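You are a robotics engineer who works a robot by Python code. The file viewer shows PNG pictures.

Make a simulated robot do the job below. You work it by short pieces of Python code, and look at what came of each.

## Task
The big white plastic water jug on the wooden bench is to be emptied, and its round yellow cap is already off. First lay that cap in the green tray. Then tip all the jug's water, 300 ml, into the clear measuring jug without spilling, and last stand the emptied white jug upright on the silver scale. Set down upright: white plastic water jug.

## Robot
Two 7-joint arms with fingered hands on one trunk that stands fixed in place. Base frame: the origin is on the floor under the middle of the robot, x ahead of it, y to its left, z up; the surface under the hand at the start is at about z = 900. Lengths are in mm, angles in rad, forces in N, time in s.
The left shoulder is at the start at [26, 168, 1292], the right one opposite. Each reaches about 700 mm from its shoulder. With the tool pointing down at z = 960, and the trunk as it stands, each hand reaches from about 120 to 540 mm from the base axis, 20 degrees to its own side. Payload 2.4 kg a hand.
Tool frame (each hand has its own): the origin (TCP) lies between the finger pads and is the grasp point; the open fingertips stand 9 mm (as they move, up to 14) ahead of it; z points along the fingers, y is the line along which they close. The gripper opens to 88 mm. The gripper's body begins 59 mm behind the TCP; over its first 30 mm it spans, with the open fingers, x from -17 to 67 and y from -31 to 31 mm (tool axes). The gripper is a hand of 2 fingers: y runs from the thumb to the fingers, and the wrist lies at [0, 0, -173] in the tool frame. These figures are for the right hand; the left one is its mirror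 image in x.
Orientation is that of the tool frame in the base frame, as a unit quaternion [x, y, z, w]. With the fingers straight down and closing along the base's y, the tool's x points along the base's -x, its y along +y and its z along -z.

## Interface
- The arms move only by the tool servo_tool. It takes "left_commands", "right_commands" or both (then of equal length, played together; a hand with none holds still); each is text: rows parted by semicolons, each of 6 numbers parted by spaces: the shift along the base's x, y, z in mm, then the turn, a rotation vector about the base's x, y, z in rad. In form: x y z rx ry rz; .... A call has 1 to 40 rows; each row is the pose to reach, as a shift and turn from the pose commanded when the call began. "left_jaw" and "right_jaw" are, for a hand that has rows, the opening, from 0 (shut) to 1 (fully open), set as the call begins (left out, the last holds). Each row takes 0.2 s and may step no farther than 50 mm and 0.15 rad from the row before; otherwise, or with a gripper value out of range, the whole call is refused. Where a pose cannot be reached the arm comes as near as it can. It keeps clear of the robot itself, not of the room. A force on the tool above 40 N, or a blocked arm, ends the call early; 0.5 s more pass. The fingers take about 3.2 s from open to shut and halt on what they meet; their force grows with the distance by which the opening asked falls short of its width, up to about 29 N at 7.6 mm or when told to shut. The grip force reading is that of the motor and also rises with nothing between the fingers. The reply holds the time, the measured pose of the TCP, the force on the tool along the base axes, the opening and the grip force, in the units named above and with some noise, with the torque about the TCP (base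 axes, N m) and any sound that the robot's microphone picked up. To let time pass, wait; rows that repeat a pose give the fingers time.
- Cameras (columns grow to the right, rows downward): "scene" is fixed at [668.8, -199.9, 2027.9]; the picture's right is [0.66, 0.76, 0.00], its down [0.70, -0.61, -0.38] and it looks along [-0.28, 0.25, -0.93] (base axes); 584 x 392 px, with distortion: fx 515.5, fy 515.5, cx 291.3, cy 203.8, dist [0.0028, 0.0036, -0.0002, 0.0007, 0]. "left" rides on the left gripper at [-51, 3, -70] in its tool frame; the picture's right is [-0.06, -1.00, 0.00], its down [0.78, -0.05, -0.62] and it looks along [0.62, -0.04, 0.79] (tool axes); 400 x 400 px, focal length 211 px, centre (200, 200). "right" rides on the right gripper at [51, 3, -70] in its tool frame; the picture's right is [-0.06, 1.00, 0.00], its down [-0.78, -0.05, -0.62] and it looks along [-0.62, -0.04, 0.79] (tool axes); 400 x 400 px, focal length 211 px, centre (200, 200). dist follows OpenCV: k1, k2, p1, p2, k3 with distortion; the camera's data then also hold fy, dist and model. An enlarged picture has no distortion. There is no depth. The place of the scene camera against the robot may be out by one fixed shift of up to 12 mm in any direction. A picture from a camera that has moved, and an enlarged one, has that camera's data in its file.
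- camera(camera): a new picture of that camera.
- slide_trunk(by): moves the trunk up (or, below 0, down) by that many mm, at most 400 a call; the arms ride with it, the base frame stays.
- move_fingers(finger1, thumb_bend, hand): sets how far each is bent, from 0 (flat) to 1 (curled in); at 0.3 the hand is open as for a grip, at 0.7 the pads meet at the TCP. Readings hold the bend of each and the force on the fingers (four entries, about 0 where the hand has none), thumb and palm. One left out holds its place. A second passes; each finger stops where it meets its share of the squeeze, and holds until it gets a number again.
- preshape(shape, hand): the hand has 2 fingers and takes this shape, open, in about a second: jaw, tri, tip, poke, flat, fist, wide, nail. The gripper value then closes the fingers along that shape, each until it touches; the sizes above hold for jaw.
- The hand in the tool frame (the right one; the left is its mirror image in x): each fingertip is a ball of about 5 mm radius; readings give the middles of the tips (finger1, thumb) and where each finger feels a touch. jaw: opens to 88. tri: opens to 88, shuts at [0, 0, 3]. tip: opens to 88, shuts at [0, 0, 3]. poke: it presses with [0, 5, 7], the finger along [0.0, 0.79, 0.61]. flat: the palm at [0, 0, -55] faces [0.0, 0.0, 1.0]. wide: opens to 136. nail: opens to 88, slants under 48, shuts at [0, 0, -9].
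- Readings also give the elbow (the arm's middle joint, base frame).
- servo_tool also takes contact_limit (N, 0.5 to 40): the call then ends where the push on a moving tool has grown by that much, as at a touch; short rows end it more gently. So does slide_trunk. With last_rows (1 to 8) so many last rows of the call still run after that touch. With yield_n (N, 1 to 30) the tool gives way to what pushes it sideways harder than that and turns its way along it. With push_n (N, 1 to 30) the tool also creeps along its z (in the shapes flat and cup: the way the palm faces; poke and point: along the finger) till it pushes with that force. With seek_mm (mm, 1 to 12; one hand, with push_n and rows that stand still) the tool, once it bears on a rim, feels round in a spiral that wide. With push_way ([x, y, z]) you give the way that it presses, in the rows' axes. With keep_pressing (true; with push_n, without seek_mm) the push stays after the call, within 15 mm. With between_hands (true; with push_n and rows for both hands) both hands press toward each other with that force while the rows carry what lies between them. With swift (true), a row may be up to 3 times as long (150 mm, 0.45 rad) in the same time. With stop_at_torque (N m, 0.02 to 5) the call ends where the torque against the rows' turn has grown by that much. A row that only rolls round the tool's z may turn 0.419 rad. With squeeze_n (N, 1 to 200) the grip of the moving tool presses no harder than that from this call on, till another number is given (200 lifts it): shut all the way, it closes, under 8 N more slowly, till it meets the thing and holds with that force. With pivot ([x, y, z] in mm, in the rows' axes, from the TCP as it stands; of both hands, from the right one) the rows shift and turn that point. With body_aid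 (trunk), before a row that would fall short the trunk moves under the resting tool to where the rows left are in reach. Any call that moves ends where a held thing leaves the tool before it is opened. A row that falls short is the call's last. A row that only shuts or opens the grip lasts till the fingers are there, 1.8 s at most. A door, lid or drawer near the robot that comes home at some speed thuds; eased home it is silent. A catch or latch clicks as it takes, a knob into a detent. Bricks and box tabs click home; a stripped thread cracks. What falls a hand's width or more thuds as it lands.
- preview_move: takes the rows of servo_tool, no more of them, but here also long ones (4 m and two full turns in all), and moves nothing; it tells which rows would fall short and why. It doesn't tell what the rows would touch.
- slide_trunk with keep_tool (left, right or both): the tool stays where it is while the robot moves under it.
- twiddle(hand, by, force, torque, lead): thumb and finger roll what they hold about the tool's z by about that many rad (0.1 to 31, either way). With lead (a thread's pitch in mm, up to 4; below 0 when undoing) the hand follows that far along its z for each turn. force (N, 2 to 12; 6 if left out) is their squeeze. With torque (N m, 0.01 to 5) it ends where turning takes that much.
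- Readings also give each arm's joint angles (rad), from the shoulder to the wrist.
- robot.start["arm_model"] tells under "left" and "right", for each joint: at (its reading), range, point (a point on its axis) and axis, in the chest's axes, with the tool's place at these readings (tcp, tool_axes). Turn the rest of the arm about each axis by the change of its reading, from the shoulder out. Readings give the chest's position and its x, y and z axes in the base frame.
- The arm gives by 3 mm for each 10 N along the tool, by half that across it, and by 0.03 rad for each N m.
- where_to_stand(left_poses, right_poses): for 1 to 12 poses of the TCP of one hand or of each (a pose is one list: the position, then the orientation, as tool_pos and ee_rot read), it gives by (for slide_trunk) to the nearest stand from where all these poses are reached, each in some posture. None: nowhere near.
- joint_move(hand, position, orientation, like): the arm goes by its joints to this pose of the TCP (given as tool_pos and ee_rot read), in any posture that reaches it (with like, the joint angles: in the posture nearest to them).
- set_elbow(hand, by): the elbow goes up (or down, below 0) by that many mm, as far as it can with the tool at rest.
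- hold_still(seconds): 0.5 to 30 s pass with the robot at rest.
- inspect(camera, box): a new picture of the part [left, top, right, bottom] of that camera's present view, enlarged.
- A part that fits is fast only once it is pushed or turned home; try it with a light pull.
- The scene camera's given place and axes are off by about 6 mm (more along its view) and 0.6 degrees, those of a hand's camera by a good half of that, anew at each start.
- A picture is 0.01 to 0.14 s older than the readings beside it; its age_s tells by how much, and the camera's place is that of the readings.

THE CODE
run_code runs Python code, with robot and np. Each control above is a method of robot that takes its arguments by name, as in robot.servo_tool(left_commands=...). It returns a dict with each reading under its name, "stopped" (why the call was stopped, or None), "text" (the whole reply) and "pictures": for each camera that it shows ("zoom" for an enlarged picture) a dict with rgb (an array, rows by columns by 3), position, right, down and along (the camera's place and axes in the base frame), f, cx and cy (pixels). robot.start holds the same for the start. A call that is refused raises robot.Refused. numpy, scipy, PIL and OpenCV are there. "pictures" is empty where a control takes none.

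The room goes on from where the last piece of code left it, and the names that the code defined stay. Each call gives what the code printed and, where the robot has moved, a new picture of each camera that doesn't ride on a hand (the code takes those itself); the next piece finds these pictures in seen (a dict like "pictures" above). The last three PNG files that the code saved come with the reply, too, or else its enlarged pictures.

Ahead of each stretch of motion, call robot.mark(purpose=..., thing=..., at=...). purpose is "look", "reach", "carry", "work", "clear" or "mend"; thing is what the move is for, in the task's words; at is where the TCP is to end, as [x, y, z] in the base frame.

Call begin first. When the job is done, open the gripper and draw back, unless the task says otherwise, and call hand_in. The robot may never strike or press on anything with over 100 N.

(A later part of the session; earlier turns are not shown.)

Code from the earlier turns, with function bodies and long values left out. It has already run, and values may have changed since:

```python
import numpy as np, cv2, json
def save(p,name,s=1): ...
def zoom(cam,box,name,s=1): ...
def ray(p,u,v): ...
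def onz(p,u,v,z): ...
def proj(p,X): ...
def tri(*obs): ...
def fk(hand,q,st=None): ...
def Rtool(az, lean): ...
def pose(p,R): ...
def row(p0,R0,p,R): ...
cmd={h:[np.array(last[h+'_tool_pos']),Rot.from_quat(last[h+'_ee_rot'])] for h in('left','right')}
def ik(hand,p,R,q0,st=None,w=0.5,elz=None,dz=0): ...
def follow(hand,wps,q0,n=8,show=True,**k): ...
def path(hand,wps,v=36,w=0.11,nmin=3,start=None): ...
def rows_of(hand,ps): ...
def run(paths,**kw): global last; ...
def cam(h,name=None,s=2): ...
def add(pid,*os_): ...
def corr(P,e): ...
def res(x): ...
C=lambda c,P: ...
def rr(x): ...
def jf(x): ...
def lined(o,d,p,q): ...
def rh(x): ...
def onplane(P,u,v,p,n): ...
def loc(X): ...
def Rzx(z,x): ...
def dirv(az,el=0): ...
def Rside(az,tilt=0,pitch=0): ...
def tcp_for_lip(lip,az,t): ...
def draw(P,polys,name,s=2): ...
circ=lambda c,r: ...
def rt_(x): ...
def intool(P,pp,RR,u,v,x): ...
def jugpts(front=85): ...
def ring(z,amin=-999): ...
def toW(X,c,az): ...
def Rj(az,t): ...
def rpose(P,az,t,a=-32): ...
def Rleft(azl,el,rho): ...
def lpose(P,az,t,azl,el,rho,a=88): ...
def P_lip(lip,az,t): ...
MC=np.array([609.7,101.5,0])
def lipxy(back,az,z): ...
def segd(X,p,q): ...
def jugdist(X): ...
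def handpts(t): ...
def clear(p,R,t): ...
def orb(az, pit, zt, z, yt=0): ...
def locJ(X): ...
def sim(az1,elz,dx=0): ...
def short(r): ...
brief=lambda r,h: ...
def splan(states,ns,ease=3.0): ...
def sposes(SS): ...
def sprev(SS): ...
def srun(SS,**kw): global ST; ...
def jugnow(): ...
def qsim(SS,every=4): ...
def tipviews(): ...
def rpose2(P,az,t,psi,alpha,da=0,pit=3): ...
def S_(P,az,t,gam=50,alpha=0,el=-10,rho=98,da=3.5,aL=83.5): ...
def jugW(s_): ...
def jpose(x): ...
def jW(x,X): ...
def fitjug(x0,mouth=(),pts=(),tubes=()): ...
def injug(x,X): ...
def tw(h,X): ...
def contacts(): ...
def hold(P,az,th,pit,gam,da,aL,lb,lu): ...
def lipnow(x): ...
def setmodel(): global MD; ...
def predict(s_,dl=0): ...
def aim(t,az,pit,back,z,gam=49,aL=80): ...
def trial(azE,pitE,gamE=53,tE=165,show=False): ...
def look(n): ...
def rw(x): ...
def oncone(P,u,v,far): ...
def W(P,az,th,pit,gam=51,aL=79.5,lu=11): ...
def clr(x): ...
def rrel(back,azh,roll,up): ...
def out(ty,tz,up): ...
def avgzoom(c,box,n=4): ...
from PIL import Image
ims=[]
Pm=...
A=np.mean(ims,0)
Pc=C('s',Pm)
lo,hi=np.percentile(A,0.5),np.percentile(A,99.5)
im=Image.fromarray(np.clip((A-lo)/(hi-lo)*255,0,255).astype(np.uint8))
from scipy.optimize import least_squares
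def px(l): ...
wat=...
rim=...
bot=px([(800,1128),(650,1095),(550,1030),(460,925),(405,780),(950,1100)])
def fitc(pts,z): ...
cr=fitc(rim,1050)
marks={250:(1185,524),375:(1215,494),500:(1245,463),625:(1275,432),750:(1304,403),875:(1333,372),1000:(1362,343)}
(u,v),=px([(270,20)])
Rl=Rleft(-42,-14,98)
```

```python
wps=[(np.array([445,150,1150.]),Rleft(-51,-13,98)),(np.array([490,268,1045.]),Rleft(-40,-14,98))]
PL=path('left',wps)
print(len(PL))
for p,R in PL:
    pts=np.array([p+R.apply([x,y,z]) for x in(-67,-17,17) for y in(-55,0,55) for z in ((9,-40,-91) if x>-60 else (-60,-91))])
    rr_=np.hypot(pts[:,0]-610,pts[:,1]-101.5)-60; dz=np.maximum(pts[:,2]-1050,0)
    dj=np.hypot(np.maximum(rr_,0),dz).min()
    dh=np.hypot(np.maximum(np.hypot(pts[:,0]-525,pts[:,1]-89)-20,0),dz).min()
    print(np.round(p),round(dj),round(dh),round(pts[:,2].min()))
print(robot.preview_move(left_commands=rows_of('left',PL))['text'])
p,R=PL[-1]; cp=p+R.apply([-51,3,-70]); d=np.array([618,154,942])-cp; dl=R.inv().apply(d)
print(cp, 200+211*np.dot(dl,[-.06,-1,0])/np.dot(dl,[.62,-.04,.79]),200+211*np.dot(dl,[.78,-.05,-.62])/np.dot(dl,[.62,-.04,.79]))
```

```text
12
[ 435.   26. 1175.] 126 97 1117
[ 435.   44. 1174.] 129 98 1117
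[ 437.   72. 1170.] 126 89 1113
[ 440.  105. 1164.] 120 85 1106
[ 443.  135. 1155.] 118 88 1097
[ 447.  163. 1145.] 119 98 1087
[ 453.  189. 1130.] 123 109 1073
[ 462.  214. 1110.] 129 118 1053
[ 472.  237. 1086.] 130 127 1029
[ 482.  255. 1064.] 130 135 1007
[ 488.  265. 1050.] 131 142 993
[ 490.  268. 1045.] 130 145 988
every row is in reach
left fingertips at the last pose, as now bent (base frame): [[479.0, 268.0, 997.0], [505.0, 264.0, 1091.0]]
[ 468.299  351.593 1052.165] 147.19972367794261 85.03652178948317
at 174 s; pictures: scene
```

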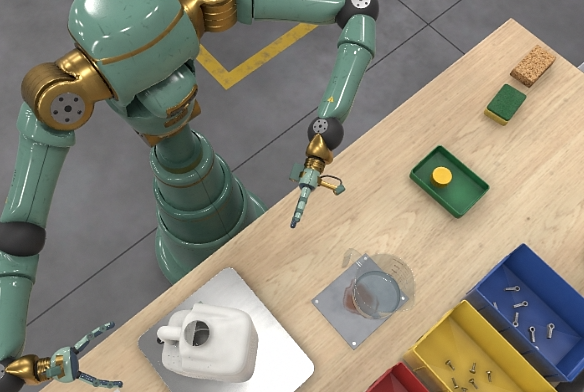

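```python
robot.mark(purpose='look',thing='clear measuring jug',at=[490,268,1045])
run({'left':PL})
P0=robot.camera(camera='left')['pictures']['left']; Image.fromarray(P0['rgb']).resize((800,800),Image.LANCZOS).save('/tmp/F8.png')
u,v=proj(P0,np.array([612,125,965.]))[:2]; print(u,v)
ims=[]
for i in range(4):
    r=robot.inspect(camera='left',box=[int(max(u-85,0)),int(max(v-85,0)),int(max(u-85,0))+170,int(max(v-85,0))+170]); PL1=r['pictures']['zoom']; ims.append(PL1['rgb'].astype(float))
im=Image.fromarray(np.mean(ims,0).astype(np.uint8)); im.resize((im.width*3,im.height*3),Image.BICUBIC).save('/tmp/F9.png')
u,v=proj(P0,np.array([610,154,945.]))[:2]
ims=[]
for i in range(4):
    r=robot.inspect(camera='left',box=[int(u-36),int(v-36),int(u+36),int(v+36)]); PL2=r['pictures']['zoom']; ims.append(PL2['rgb'].astype(float))
im=Image.fromarray(np.mean(ims,0).astype(np.uint8)); im.resize((im.width*3,im.height*3),Image.BICUBIC).save('/tmp/F10.png')
```

```text
t 177.2 stopped None
right {'tool_pos': [406.6, -361.1, 1140.2], 'contact_force': [-0.5, -0.3, -0.7], 'mean force': None, 'torque': [-0.01, -0.02, 0.01], 'finger forces': [0.1, 0.0, 0.0, 0.1, 0.0, 0.0], 'fingertips': [[-0.4, 48.4, 3.1], [0.1, -50.0, 3.8]], 'touch': None, 'joint angles': [0.398, 0.85, 0.241, 1.093, 2.087, -1.623, 0.386], 'elbow': [112.9, -376.3, 1137.7]}
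left {'tool_pos': [489.6, 269.3, 1045.2], 'contact_force': [-0.5, 0.8, -0.1], 'mean force': None, 'torque': [-0.02, 0.01, 0.0], 'finger forces': [0.0, 0.0, 0.0, 0.0, 0.1, 0.0], 'fingertips': [[0.1, 48.3, 3.5], [0.2, -49.1, 2.7]], 'touch': None, 'joint angles': [0.696, 1.089, -1.044, 1.337, -0.131, 0.496, -1.775], 'elbow': [129.5, 394.8, 1188.2]}
167.62675169856806 111.06824721545688
at 177 s; pictures: scene, F8.png, F9.png, F10.png
```

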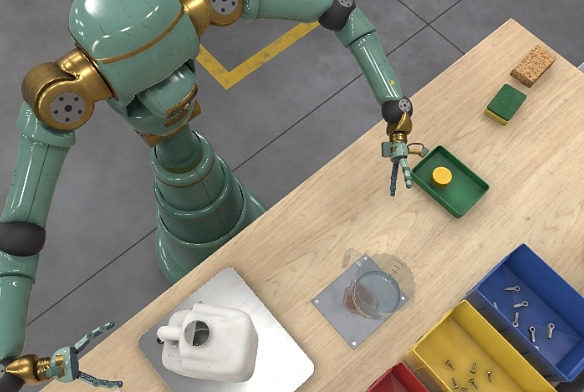

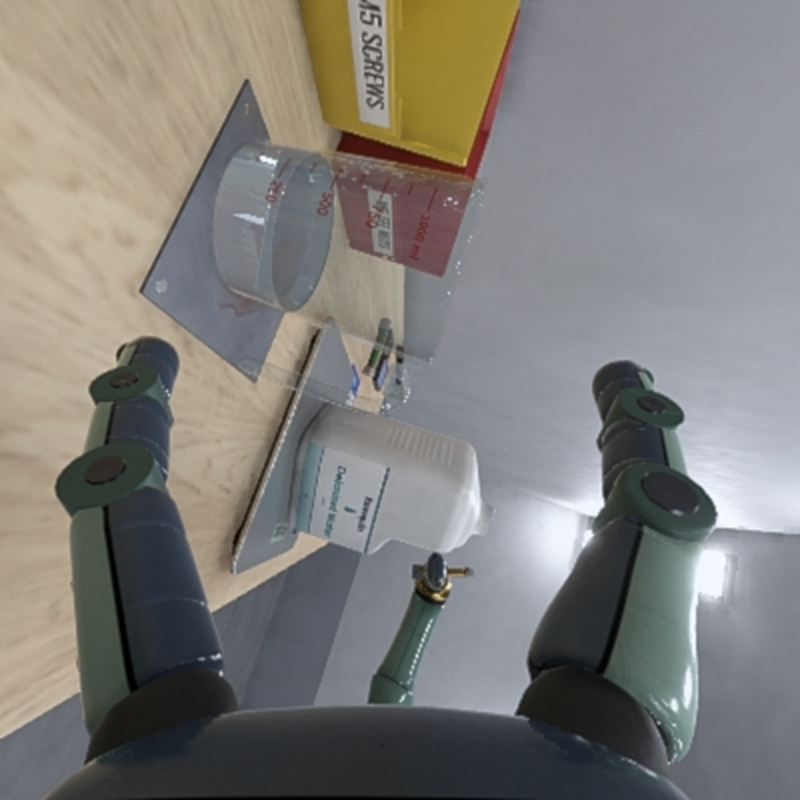

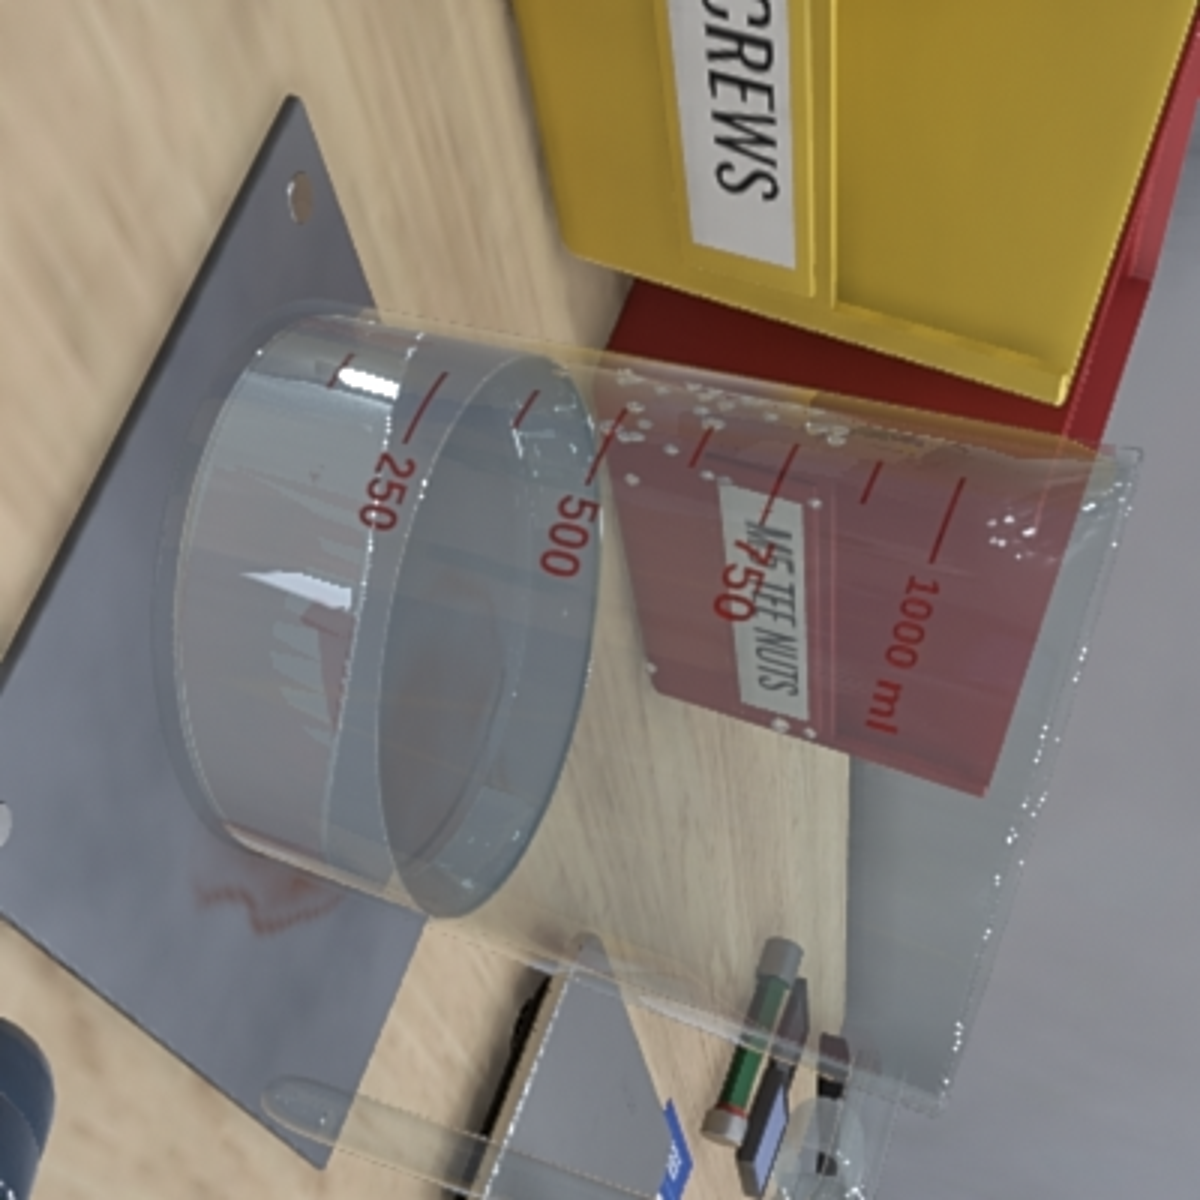

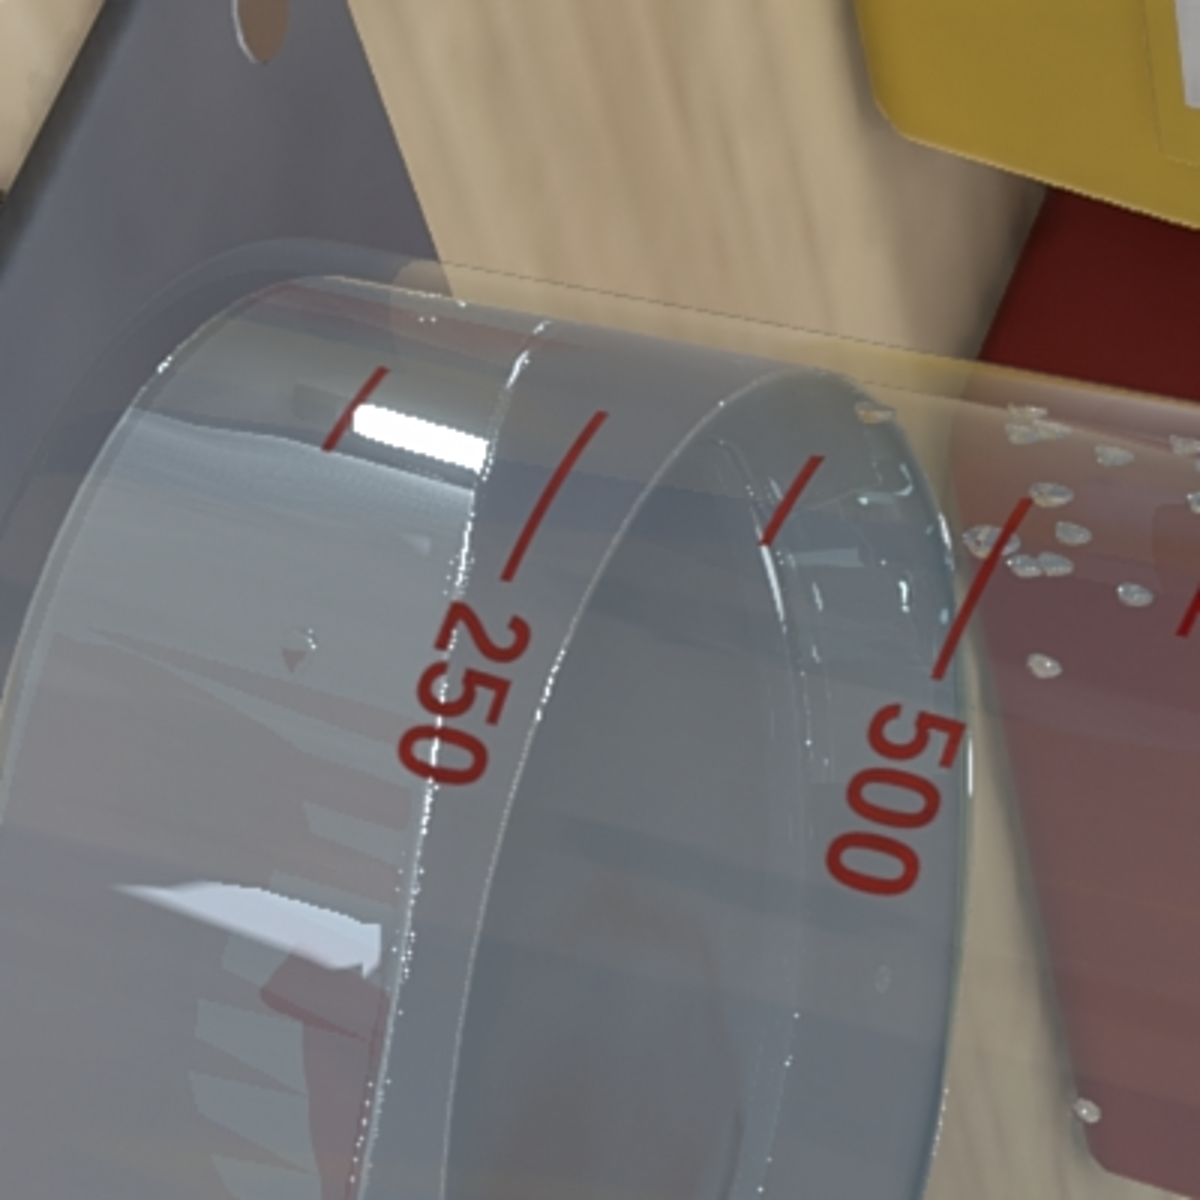

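```python
L1=C('l',PL1); L2=C('l',PL2)
ends={'250a':((1185,524),(603,412)),'250b':((1112,420),(508,580)),'375a':((1215,494),(818,458)),'375b':((1176,429),(765,543)),'500a':((1245,463),(1028,499)),'500b':((1166,352),(938,678))}
for k,(s_,l_) in ends.items():
    a=px([s_])[0]; b=px([l_])[0]; print(k,tri((Pc,*a),(L2,*b)))
ends1={'1000a':((1362,343),(963,478)),'1000b':((1272,219),(933,562)),'750a':((1304,403),(796,445)),'corner':((1363,765),(293,94)),'screw':((1263,755),(300,196))}
for k,(s_,l_) in ends1.items():
    a=px([s_])[0]; b=px([l_])[0]; print(k,tri((Pc,*a),(L1,*b)))
```

```text
250a (array([626.353, 152.575, 940.797]), [0.6, 0.6])
250b (array([610.417, 155.033, 940.984]), [0.5, 0.5])
375a (array([626.715, 153.335, 956.255]), [0.5, 0.5])
375b (array([617.569, 155.59 , 956.386]), [0.6, 0.6])
500a (array([627.047, 154.291, 971.135]), [0.6, 0.6])
500b (array([610.429, 156.862, 971.271]), [0.6, 0.6])
1000a (array([ 628.142,  157.725, 1025.407]), [0.6, 0.6])
1000b (array([ 610.467,  160.493, 1025.759]), [0.8, 0.8])
750a (array([627.582, 156.024, 998.944]), [0.5, 0.5])
corner (array([663.049, 159.687, 902.026]), [0.7, 0.7])
screw (array([653.491, 150.119, 903.552]), [0.7, 0.7])
at 177 s; pictures: none, as the robot has not moved
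```

```python
w2=px([(722,403),(660,470),(623,527),(570,640),(540,715),(487,890),(455,1070),(800,369),(880,405),(945,525),(971,770),(961,950),(938,1150)])
w1=px([(380,700),(385,820),(405,885),(447,917),(500,872),(555,770),(590,670)])
# remove the small common offset between the two cameras (gap between rays at the marks)
def gap(P,a,Q,b):
    d1=ray(P,*a); d2=ray(Q,*b)
    if isinstance(d1,tuple): d1=d1[-1]; d2=d2[-1]
    n=np.cross(d1,d2); n/=np.linalg.norm(n); return n*np.dot(P['position']-Q['position'],n)
g=np.mean([gap(Pc,px([s_])[0],L2,px([l_])[0]) for s_,l_ in ends.values()],0); print(g)
L1b=dict(L1,position=L1['position']+g); L2b=dict(L2,position=L2['position']+g)
def rs(q,sets):
    return np.array([np.hypot(*(onz(P,u,v,q[2])[:2]-q[:2]))-q[3] for P,pts in sets for u,v in pts])
for name,sets in (('all',[(Pc,wat),(L2b,w2),(L1b,w1)]),('far scene+left',[(Pc,wat[:8]+wat[-3:]),(L2b,w2),(L1b,w1)]),('near left',[(Pc,wat[:8]+wat[-3:]),(L2b,w2[:7]),(L1b,w1[:3])])):
    s=least_squares(rs,[610,101.5,945,50],args=(sets,)); print(name,s.x,np.round(s.fun,1), 'ml',250+(s.x[2]-940.9)*8.0)
```

```text
[-0.918 -0.628 -0.159]
all [610.477 101.881 944.568  49.978] [ 0.6  0.5 -0.3  0.2  0.3 -0.3 -0.4 -0.5 -0.1  0.1  0.5  0.6  0.6  0.1
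 -0.3  0.4 -0.  -0.1 -0.2 -0.5 -0.4 -0.   0.  -0.   0.   0.7 -0.  -0.3
  2.3 -0.2  0.   0.6  0.9 -2.7 -3.4  1.3] ml 279.3438144572474
far scene+left [610.324 102.435 944.788  49.726] [ 0.3  0.1 -0.6 -0.1  0.1 -0.3 -0.3 -0.2  0.4 -0.2  0.3 -0.  -0.1 -0.1
 -0.4 -0.3  0.1  0.2 -0.   0.   0.7  0.  -0.2  2.4 -0.   0.3  0.8  1.2
 -2.4 -3.2  1.5] ml 281.10690785781026
near left [610.113 102.127 944.75   49.854] [ 0.2  0.1 -0.5  0.1  0.3 -0.1 -0.1 -0.1 -0.  -0.5  0.   0.2  0.1  0.1
 -0.3 -0.2  0.1  0.1 -0.2  0.   0.5] ml 280.8000459441146
at 177 s; pictures: none, as the robot has not moved
```

```python
import glob,os
fs=sorted(glob.glob('/tmp/*.png')+glob.glob('*.png'),key=os.path.getmtime); print(os.getcwd(),len(fs)); print([f for f in fs][-90:])
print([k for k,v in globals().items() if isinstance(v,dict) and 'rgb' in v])
ims=[]
for i in range(8):
    r=robot.inspect(camera='scene',box=[165,302,229,366]); Pw=r['pictures']['zoom']; ims.append(Pw['rgb'].astype(float))
A=np.mean(ims,0)[100:285,195:385]
im=Image.fromarray(np.clip((A-25)/(140-25)*255,0,255).astype(np.uint8)); im.resize((im.width*6,im.height*6),Image.BICUBIC).save('/tmp/F11.png')
B=np.mean(ims,0)
for n_,(u,v) in dict(wall=(640,290),band=(660,333),dark=(620,380),patch=(680,450),inner=(540,330)).items(): print(n_,B[v//2-1:v//2+2,u//2-2:u//2+3].mean((0,1)))
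```

```text
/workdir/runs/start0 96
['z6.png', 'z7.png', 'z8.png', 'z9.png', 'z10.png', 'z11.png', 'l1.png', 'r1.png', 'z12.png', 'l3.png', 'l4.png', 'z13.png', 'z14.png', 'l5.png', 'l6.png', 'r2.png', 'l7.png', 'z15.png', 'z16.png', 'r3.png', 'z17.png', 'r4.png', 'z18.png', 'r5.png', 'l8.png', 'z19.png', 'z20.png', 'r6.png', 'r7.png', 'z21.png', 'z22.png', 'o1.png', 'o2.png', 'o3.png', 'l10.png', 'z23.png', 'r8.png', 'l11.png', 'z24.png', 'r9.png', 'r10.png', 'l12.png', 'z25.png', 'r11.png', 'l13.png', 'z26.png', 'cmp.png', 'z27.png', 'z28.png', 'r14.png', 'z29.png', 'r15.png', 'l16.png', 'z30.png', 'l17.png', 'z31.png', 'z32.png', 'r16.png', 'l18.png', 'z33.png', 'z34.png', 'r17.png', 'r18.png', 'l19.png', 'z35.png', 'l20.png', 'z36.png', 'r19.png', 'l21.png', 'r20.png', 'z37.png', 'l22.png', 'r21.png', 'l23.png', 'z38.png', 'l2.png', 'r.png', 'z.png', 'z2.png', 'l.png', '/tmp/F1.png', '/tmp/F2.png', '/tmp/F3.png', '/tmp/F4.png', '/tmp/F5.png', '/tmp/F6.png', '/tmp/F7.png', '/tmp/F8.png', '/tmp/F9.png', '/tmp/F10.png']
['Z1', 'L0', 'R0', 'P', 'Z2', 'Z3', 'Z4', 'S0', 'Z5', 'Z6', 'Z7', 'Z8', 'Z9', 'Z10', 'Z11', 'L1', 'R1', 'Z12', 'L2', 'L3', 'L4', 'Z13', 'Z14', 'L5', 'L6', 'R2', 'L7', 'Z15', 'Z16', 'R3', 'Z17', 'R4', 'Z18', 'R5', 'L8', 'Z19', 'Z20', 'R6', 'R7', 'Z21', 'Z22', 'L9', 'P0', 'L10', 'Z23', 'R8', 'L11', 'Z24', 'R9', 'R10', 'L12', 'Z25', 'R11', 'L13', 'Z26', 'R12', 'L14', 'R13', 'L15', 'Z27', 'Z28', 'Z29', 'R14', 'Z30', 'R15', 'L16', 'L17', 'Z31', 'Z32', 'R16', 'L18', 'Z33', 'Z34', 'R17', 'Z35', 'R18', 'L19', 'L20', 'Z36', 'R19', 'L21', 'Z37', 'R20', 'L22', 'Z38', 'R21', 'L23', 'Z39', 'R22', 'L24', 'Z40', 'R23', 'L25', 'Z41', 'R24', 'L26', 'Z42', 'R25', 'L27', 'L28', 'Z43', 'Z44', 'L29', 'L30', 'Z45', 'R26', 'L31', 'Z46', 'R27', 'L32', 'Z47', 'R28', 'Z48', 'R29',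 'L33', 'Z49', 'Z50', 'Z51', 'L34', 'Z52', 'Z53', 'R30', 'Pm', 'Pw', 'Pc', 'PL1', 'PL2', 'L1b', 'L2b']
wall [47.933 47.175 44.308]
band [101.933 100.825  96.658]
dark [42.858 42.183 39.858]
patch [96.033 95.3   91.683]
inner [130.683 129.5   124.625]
at 177 s; pictures: F11.png
```

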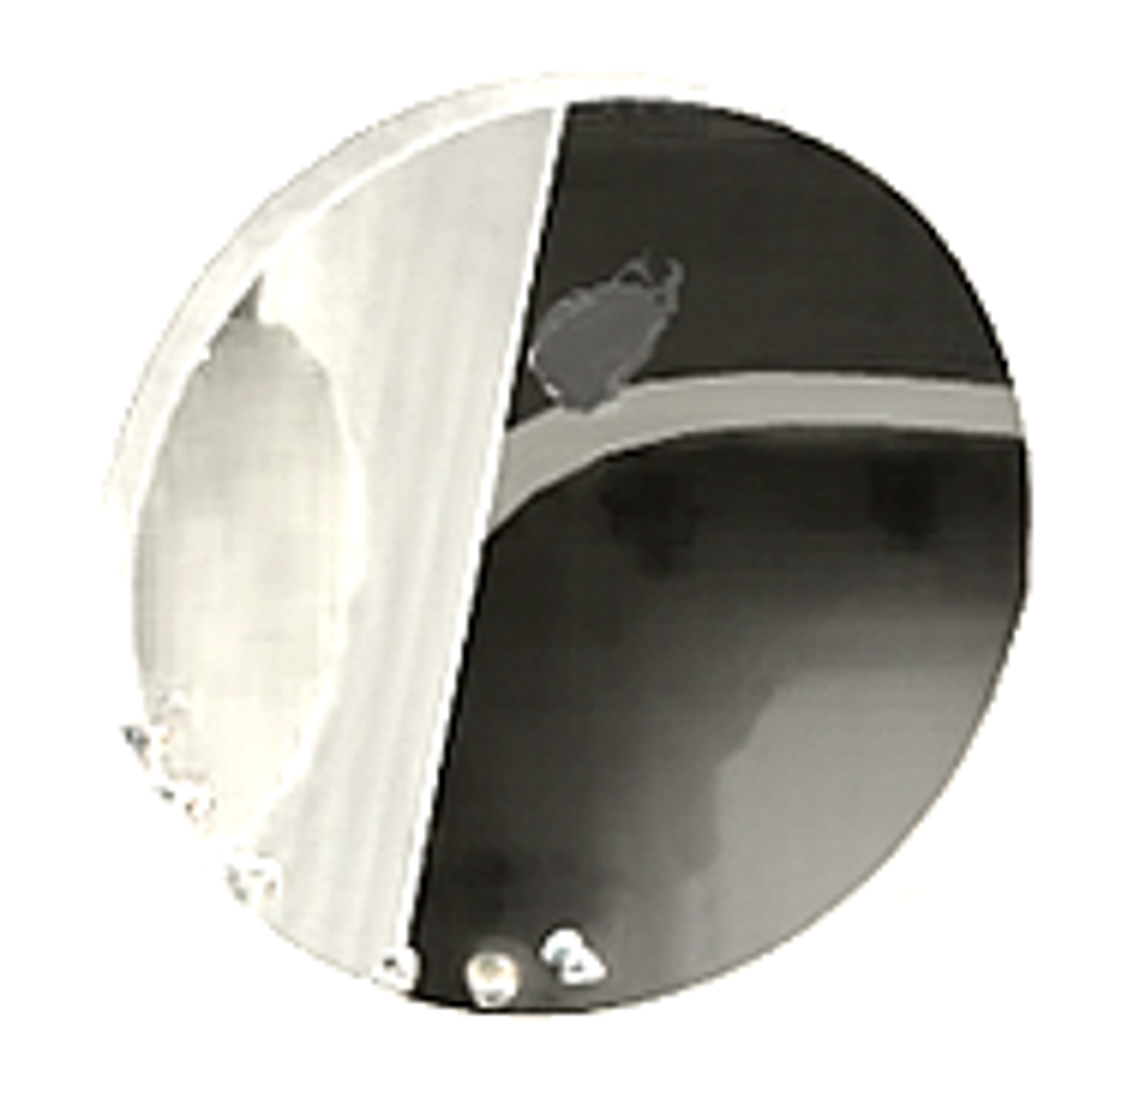

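```python
from PIL import ImageDraw
def sheet(names,fn,cols=3,w=584):
    ims=[]
    for n in names:
        im=Image.fromarray(np.asarray(globals()[n]['rgb']).astype(np.uint8)); im=im.resize((w,int(im.height*w/im.width))); ImageDraw.Draw(im).text((5,5),n,fill=(255,0,0)); ims.append(im)
    h=max(i.height for i in ims); rows=(len(ims)+cols-1)//cols
    S=Image.new('RGB',(cols*w,rows*h))
    for i,im in enumerate(ims): S.paste(im,((i%cols)*w,(i//cols)*h))
    S.save(fn)
sheet(['Z38','Z39','Z40','Z41','Z42','Z43','Z44','Z45','Z46','Z50','Z51','Z53'],'/tmp/G1.png')
sheet(['L23','L24','L25','L26','L27','L28','L29','L30','L31'],'/tmp/G2.png',w=560)
r=robot.inspect(camera='scene',box=[165,302,229,366]); Pw=r['pictures']['zoom']
im=Image.fromarray(Pw['rgb']); im.resize((im.width*2,im.height*2),Image.LANCZOS).save('/tmp/G3.png')
```

```text
at 177 s; pictures: G1.png, G2.png, G3.png
```

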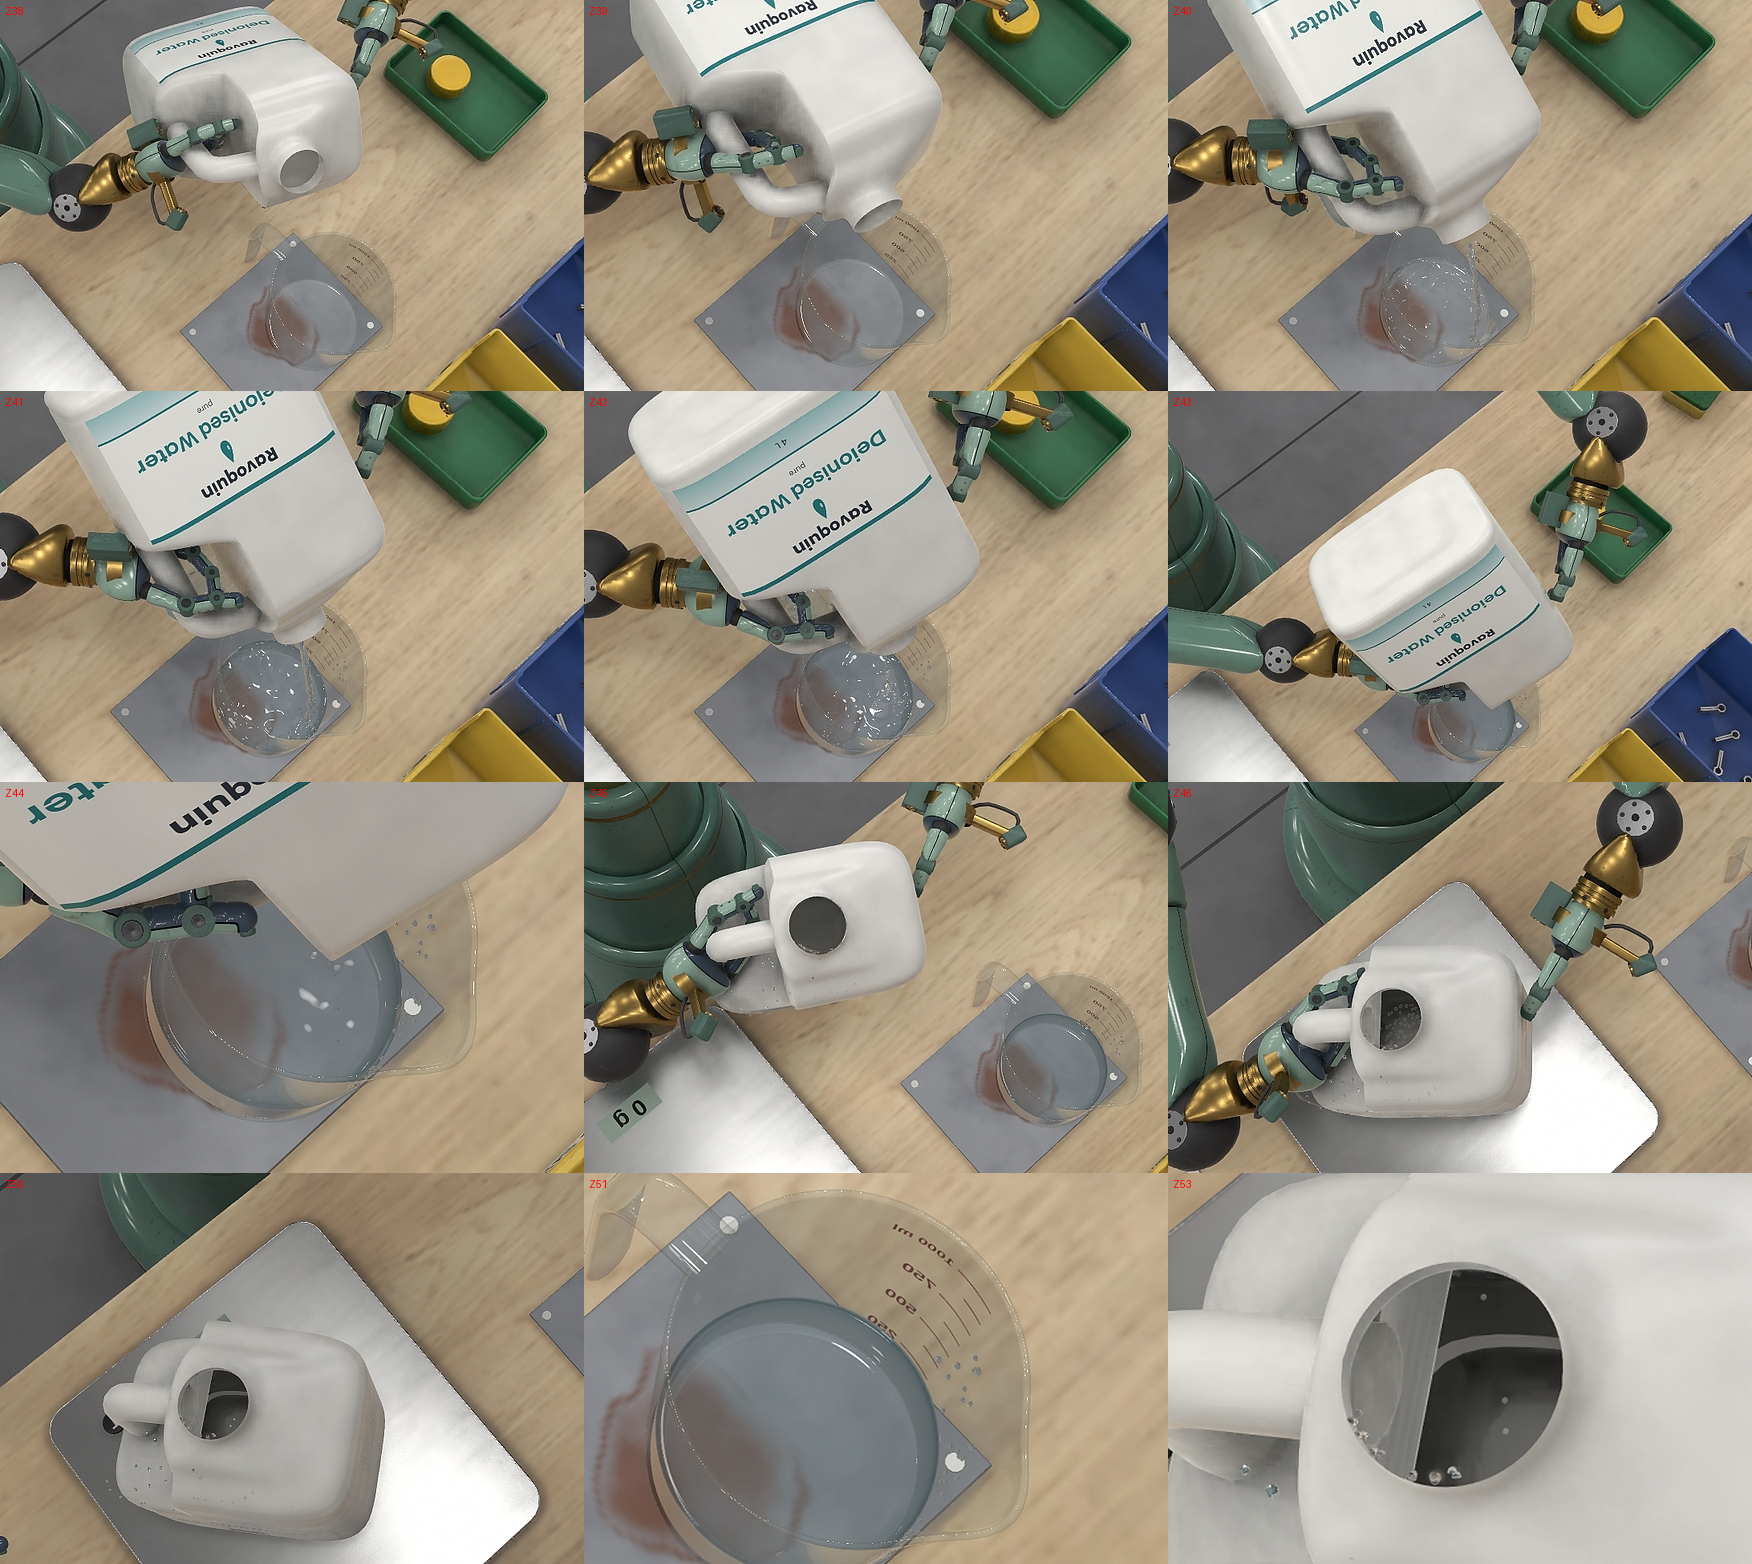

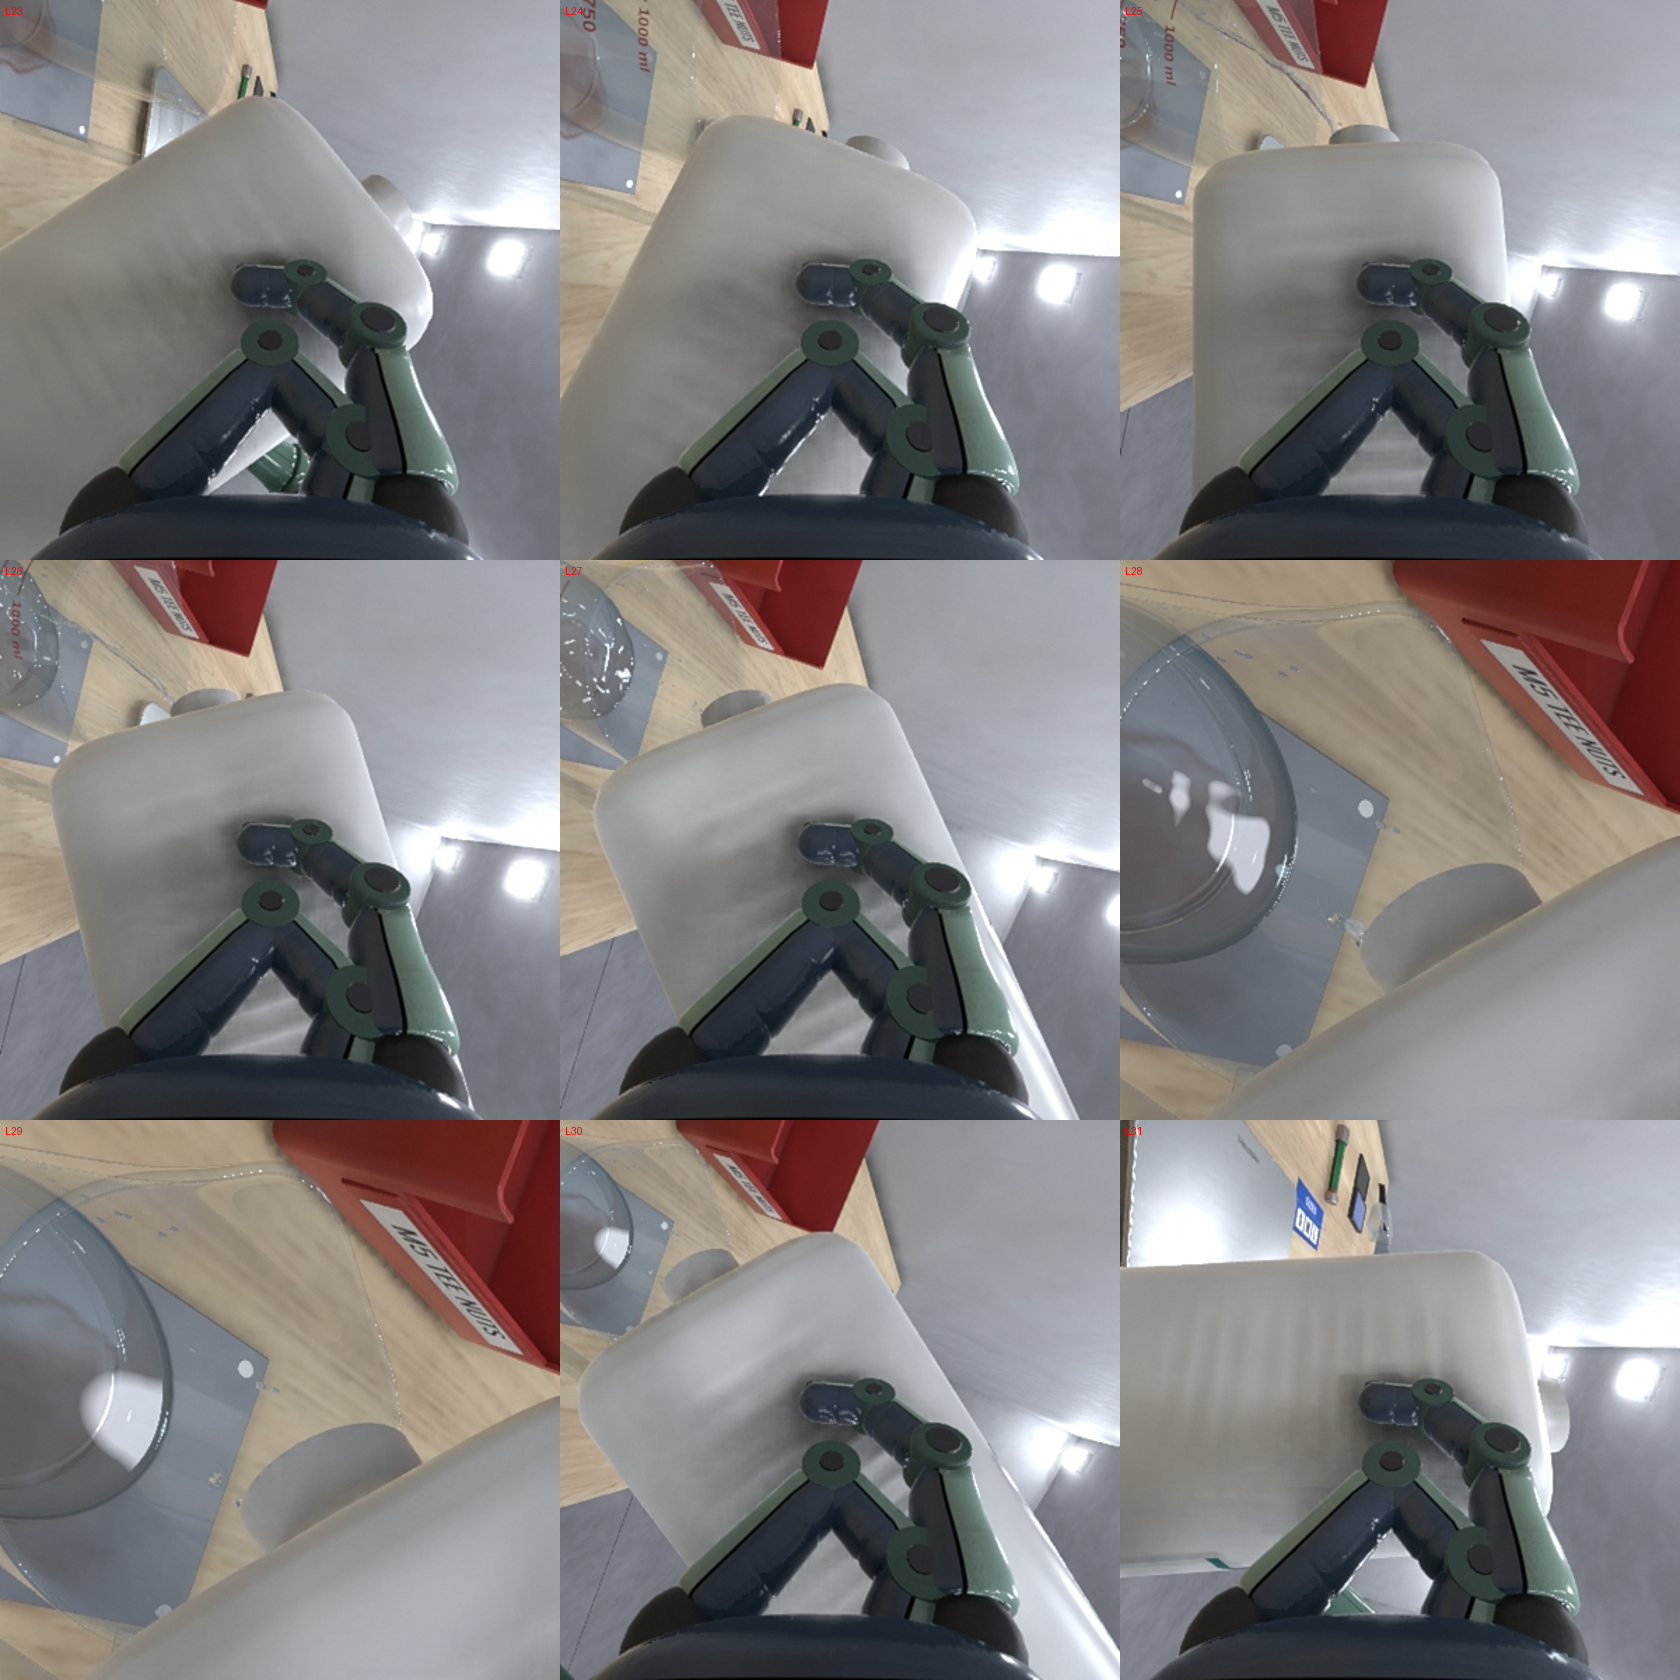

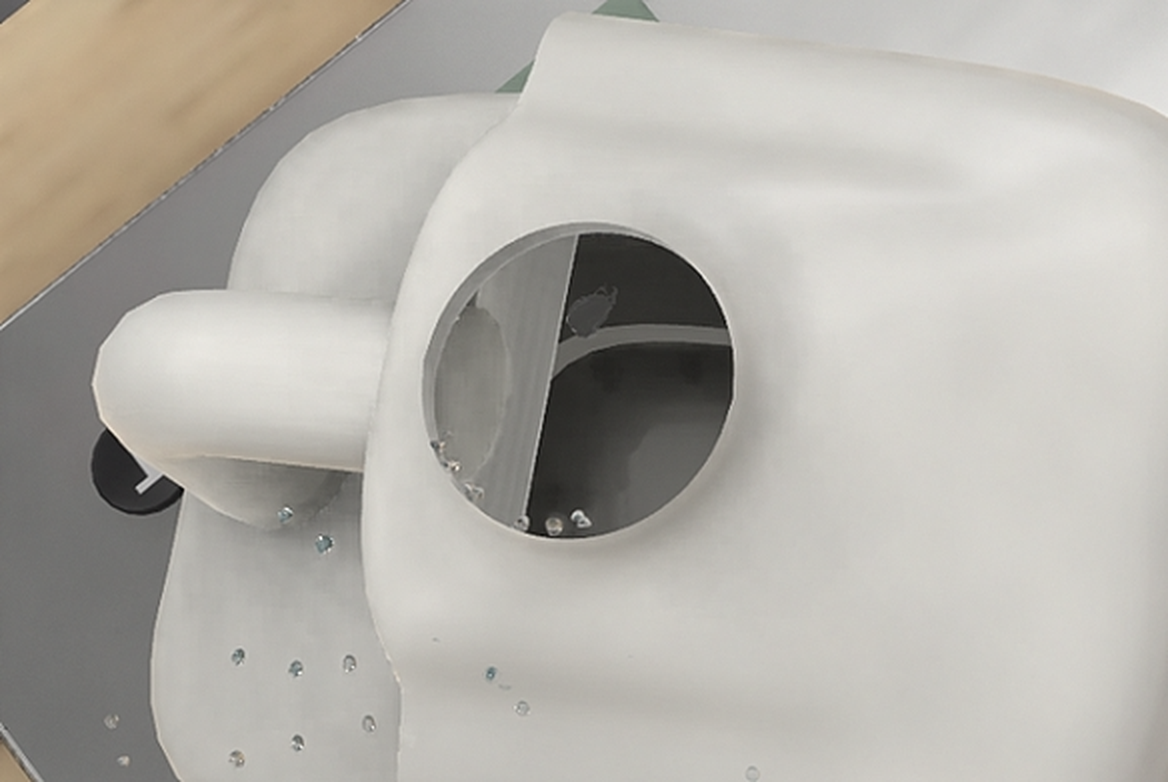

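```python
def crop(P,u,v,h,n):
    a=np.asarray(P['rgb']).astype(float); a=a[max(int(v-h),0):int(v+h),max(int(u-h),0):int(u+h)]
    im=Image.fromarray(np.clip((a-20)/(170-20)*255,0,255).astype(np.uint8)).resize((560,560),Image.BICUBIC); ImageDraw.Draw(im).text((5,5),n,fill=(255,0,0)); return im
Pwc=C('s',Pw); mouth=onz(Pwc,289,190,1195); print(mouth, 'blob at floor',onz(Pwc,296,156,925),'band',onz(Pwc,330,166,925))
S=Image.new('RGB',(1680,1120))
for i,n in enumerate(['Z45','Z46','Z47','Z48','Z49','Z50']):
    Pn=globals()[n]
    u,v={'Z45':(234,143),'Z46':(224,237)}.get(n,proj(C('s',Pn),mouth)[:2])
    S.paste(crop(Pn,u,v,Pn['f']*(0.03 if n in('Z45','Z46','Z50') else 0.05),n),((i%3)*560,(i//3)*560))
S.save('/tmp/G4.png')
sheet(['R21','R22','R23','R24','R25','R26','R27','R28','R29'],'/tmp/G5.png',w=560)
```

```text
[ 480.862 -230.512 1195.   ] blob at floor [ 412.306 -232.878  925.   ] band [ 422.754 -226.001  925.   ]
at 177 s; pictures: G4.png, G5.png
```

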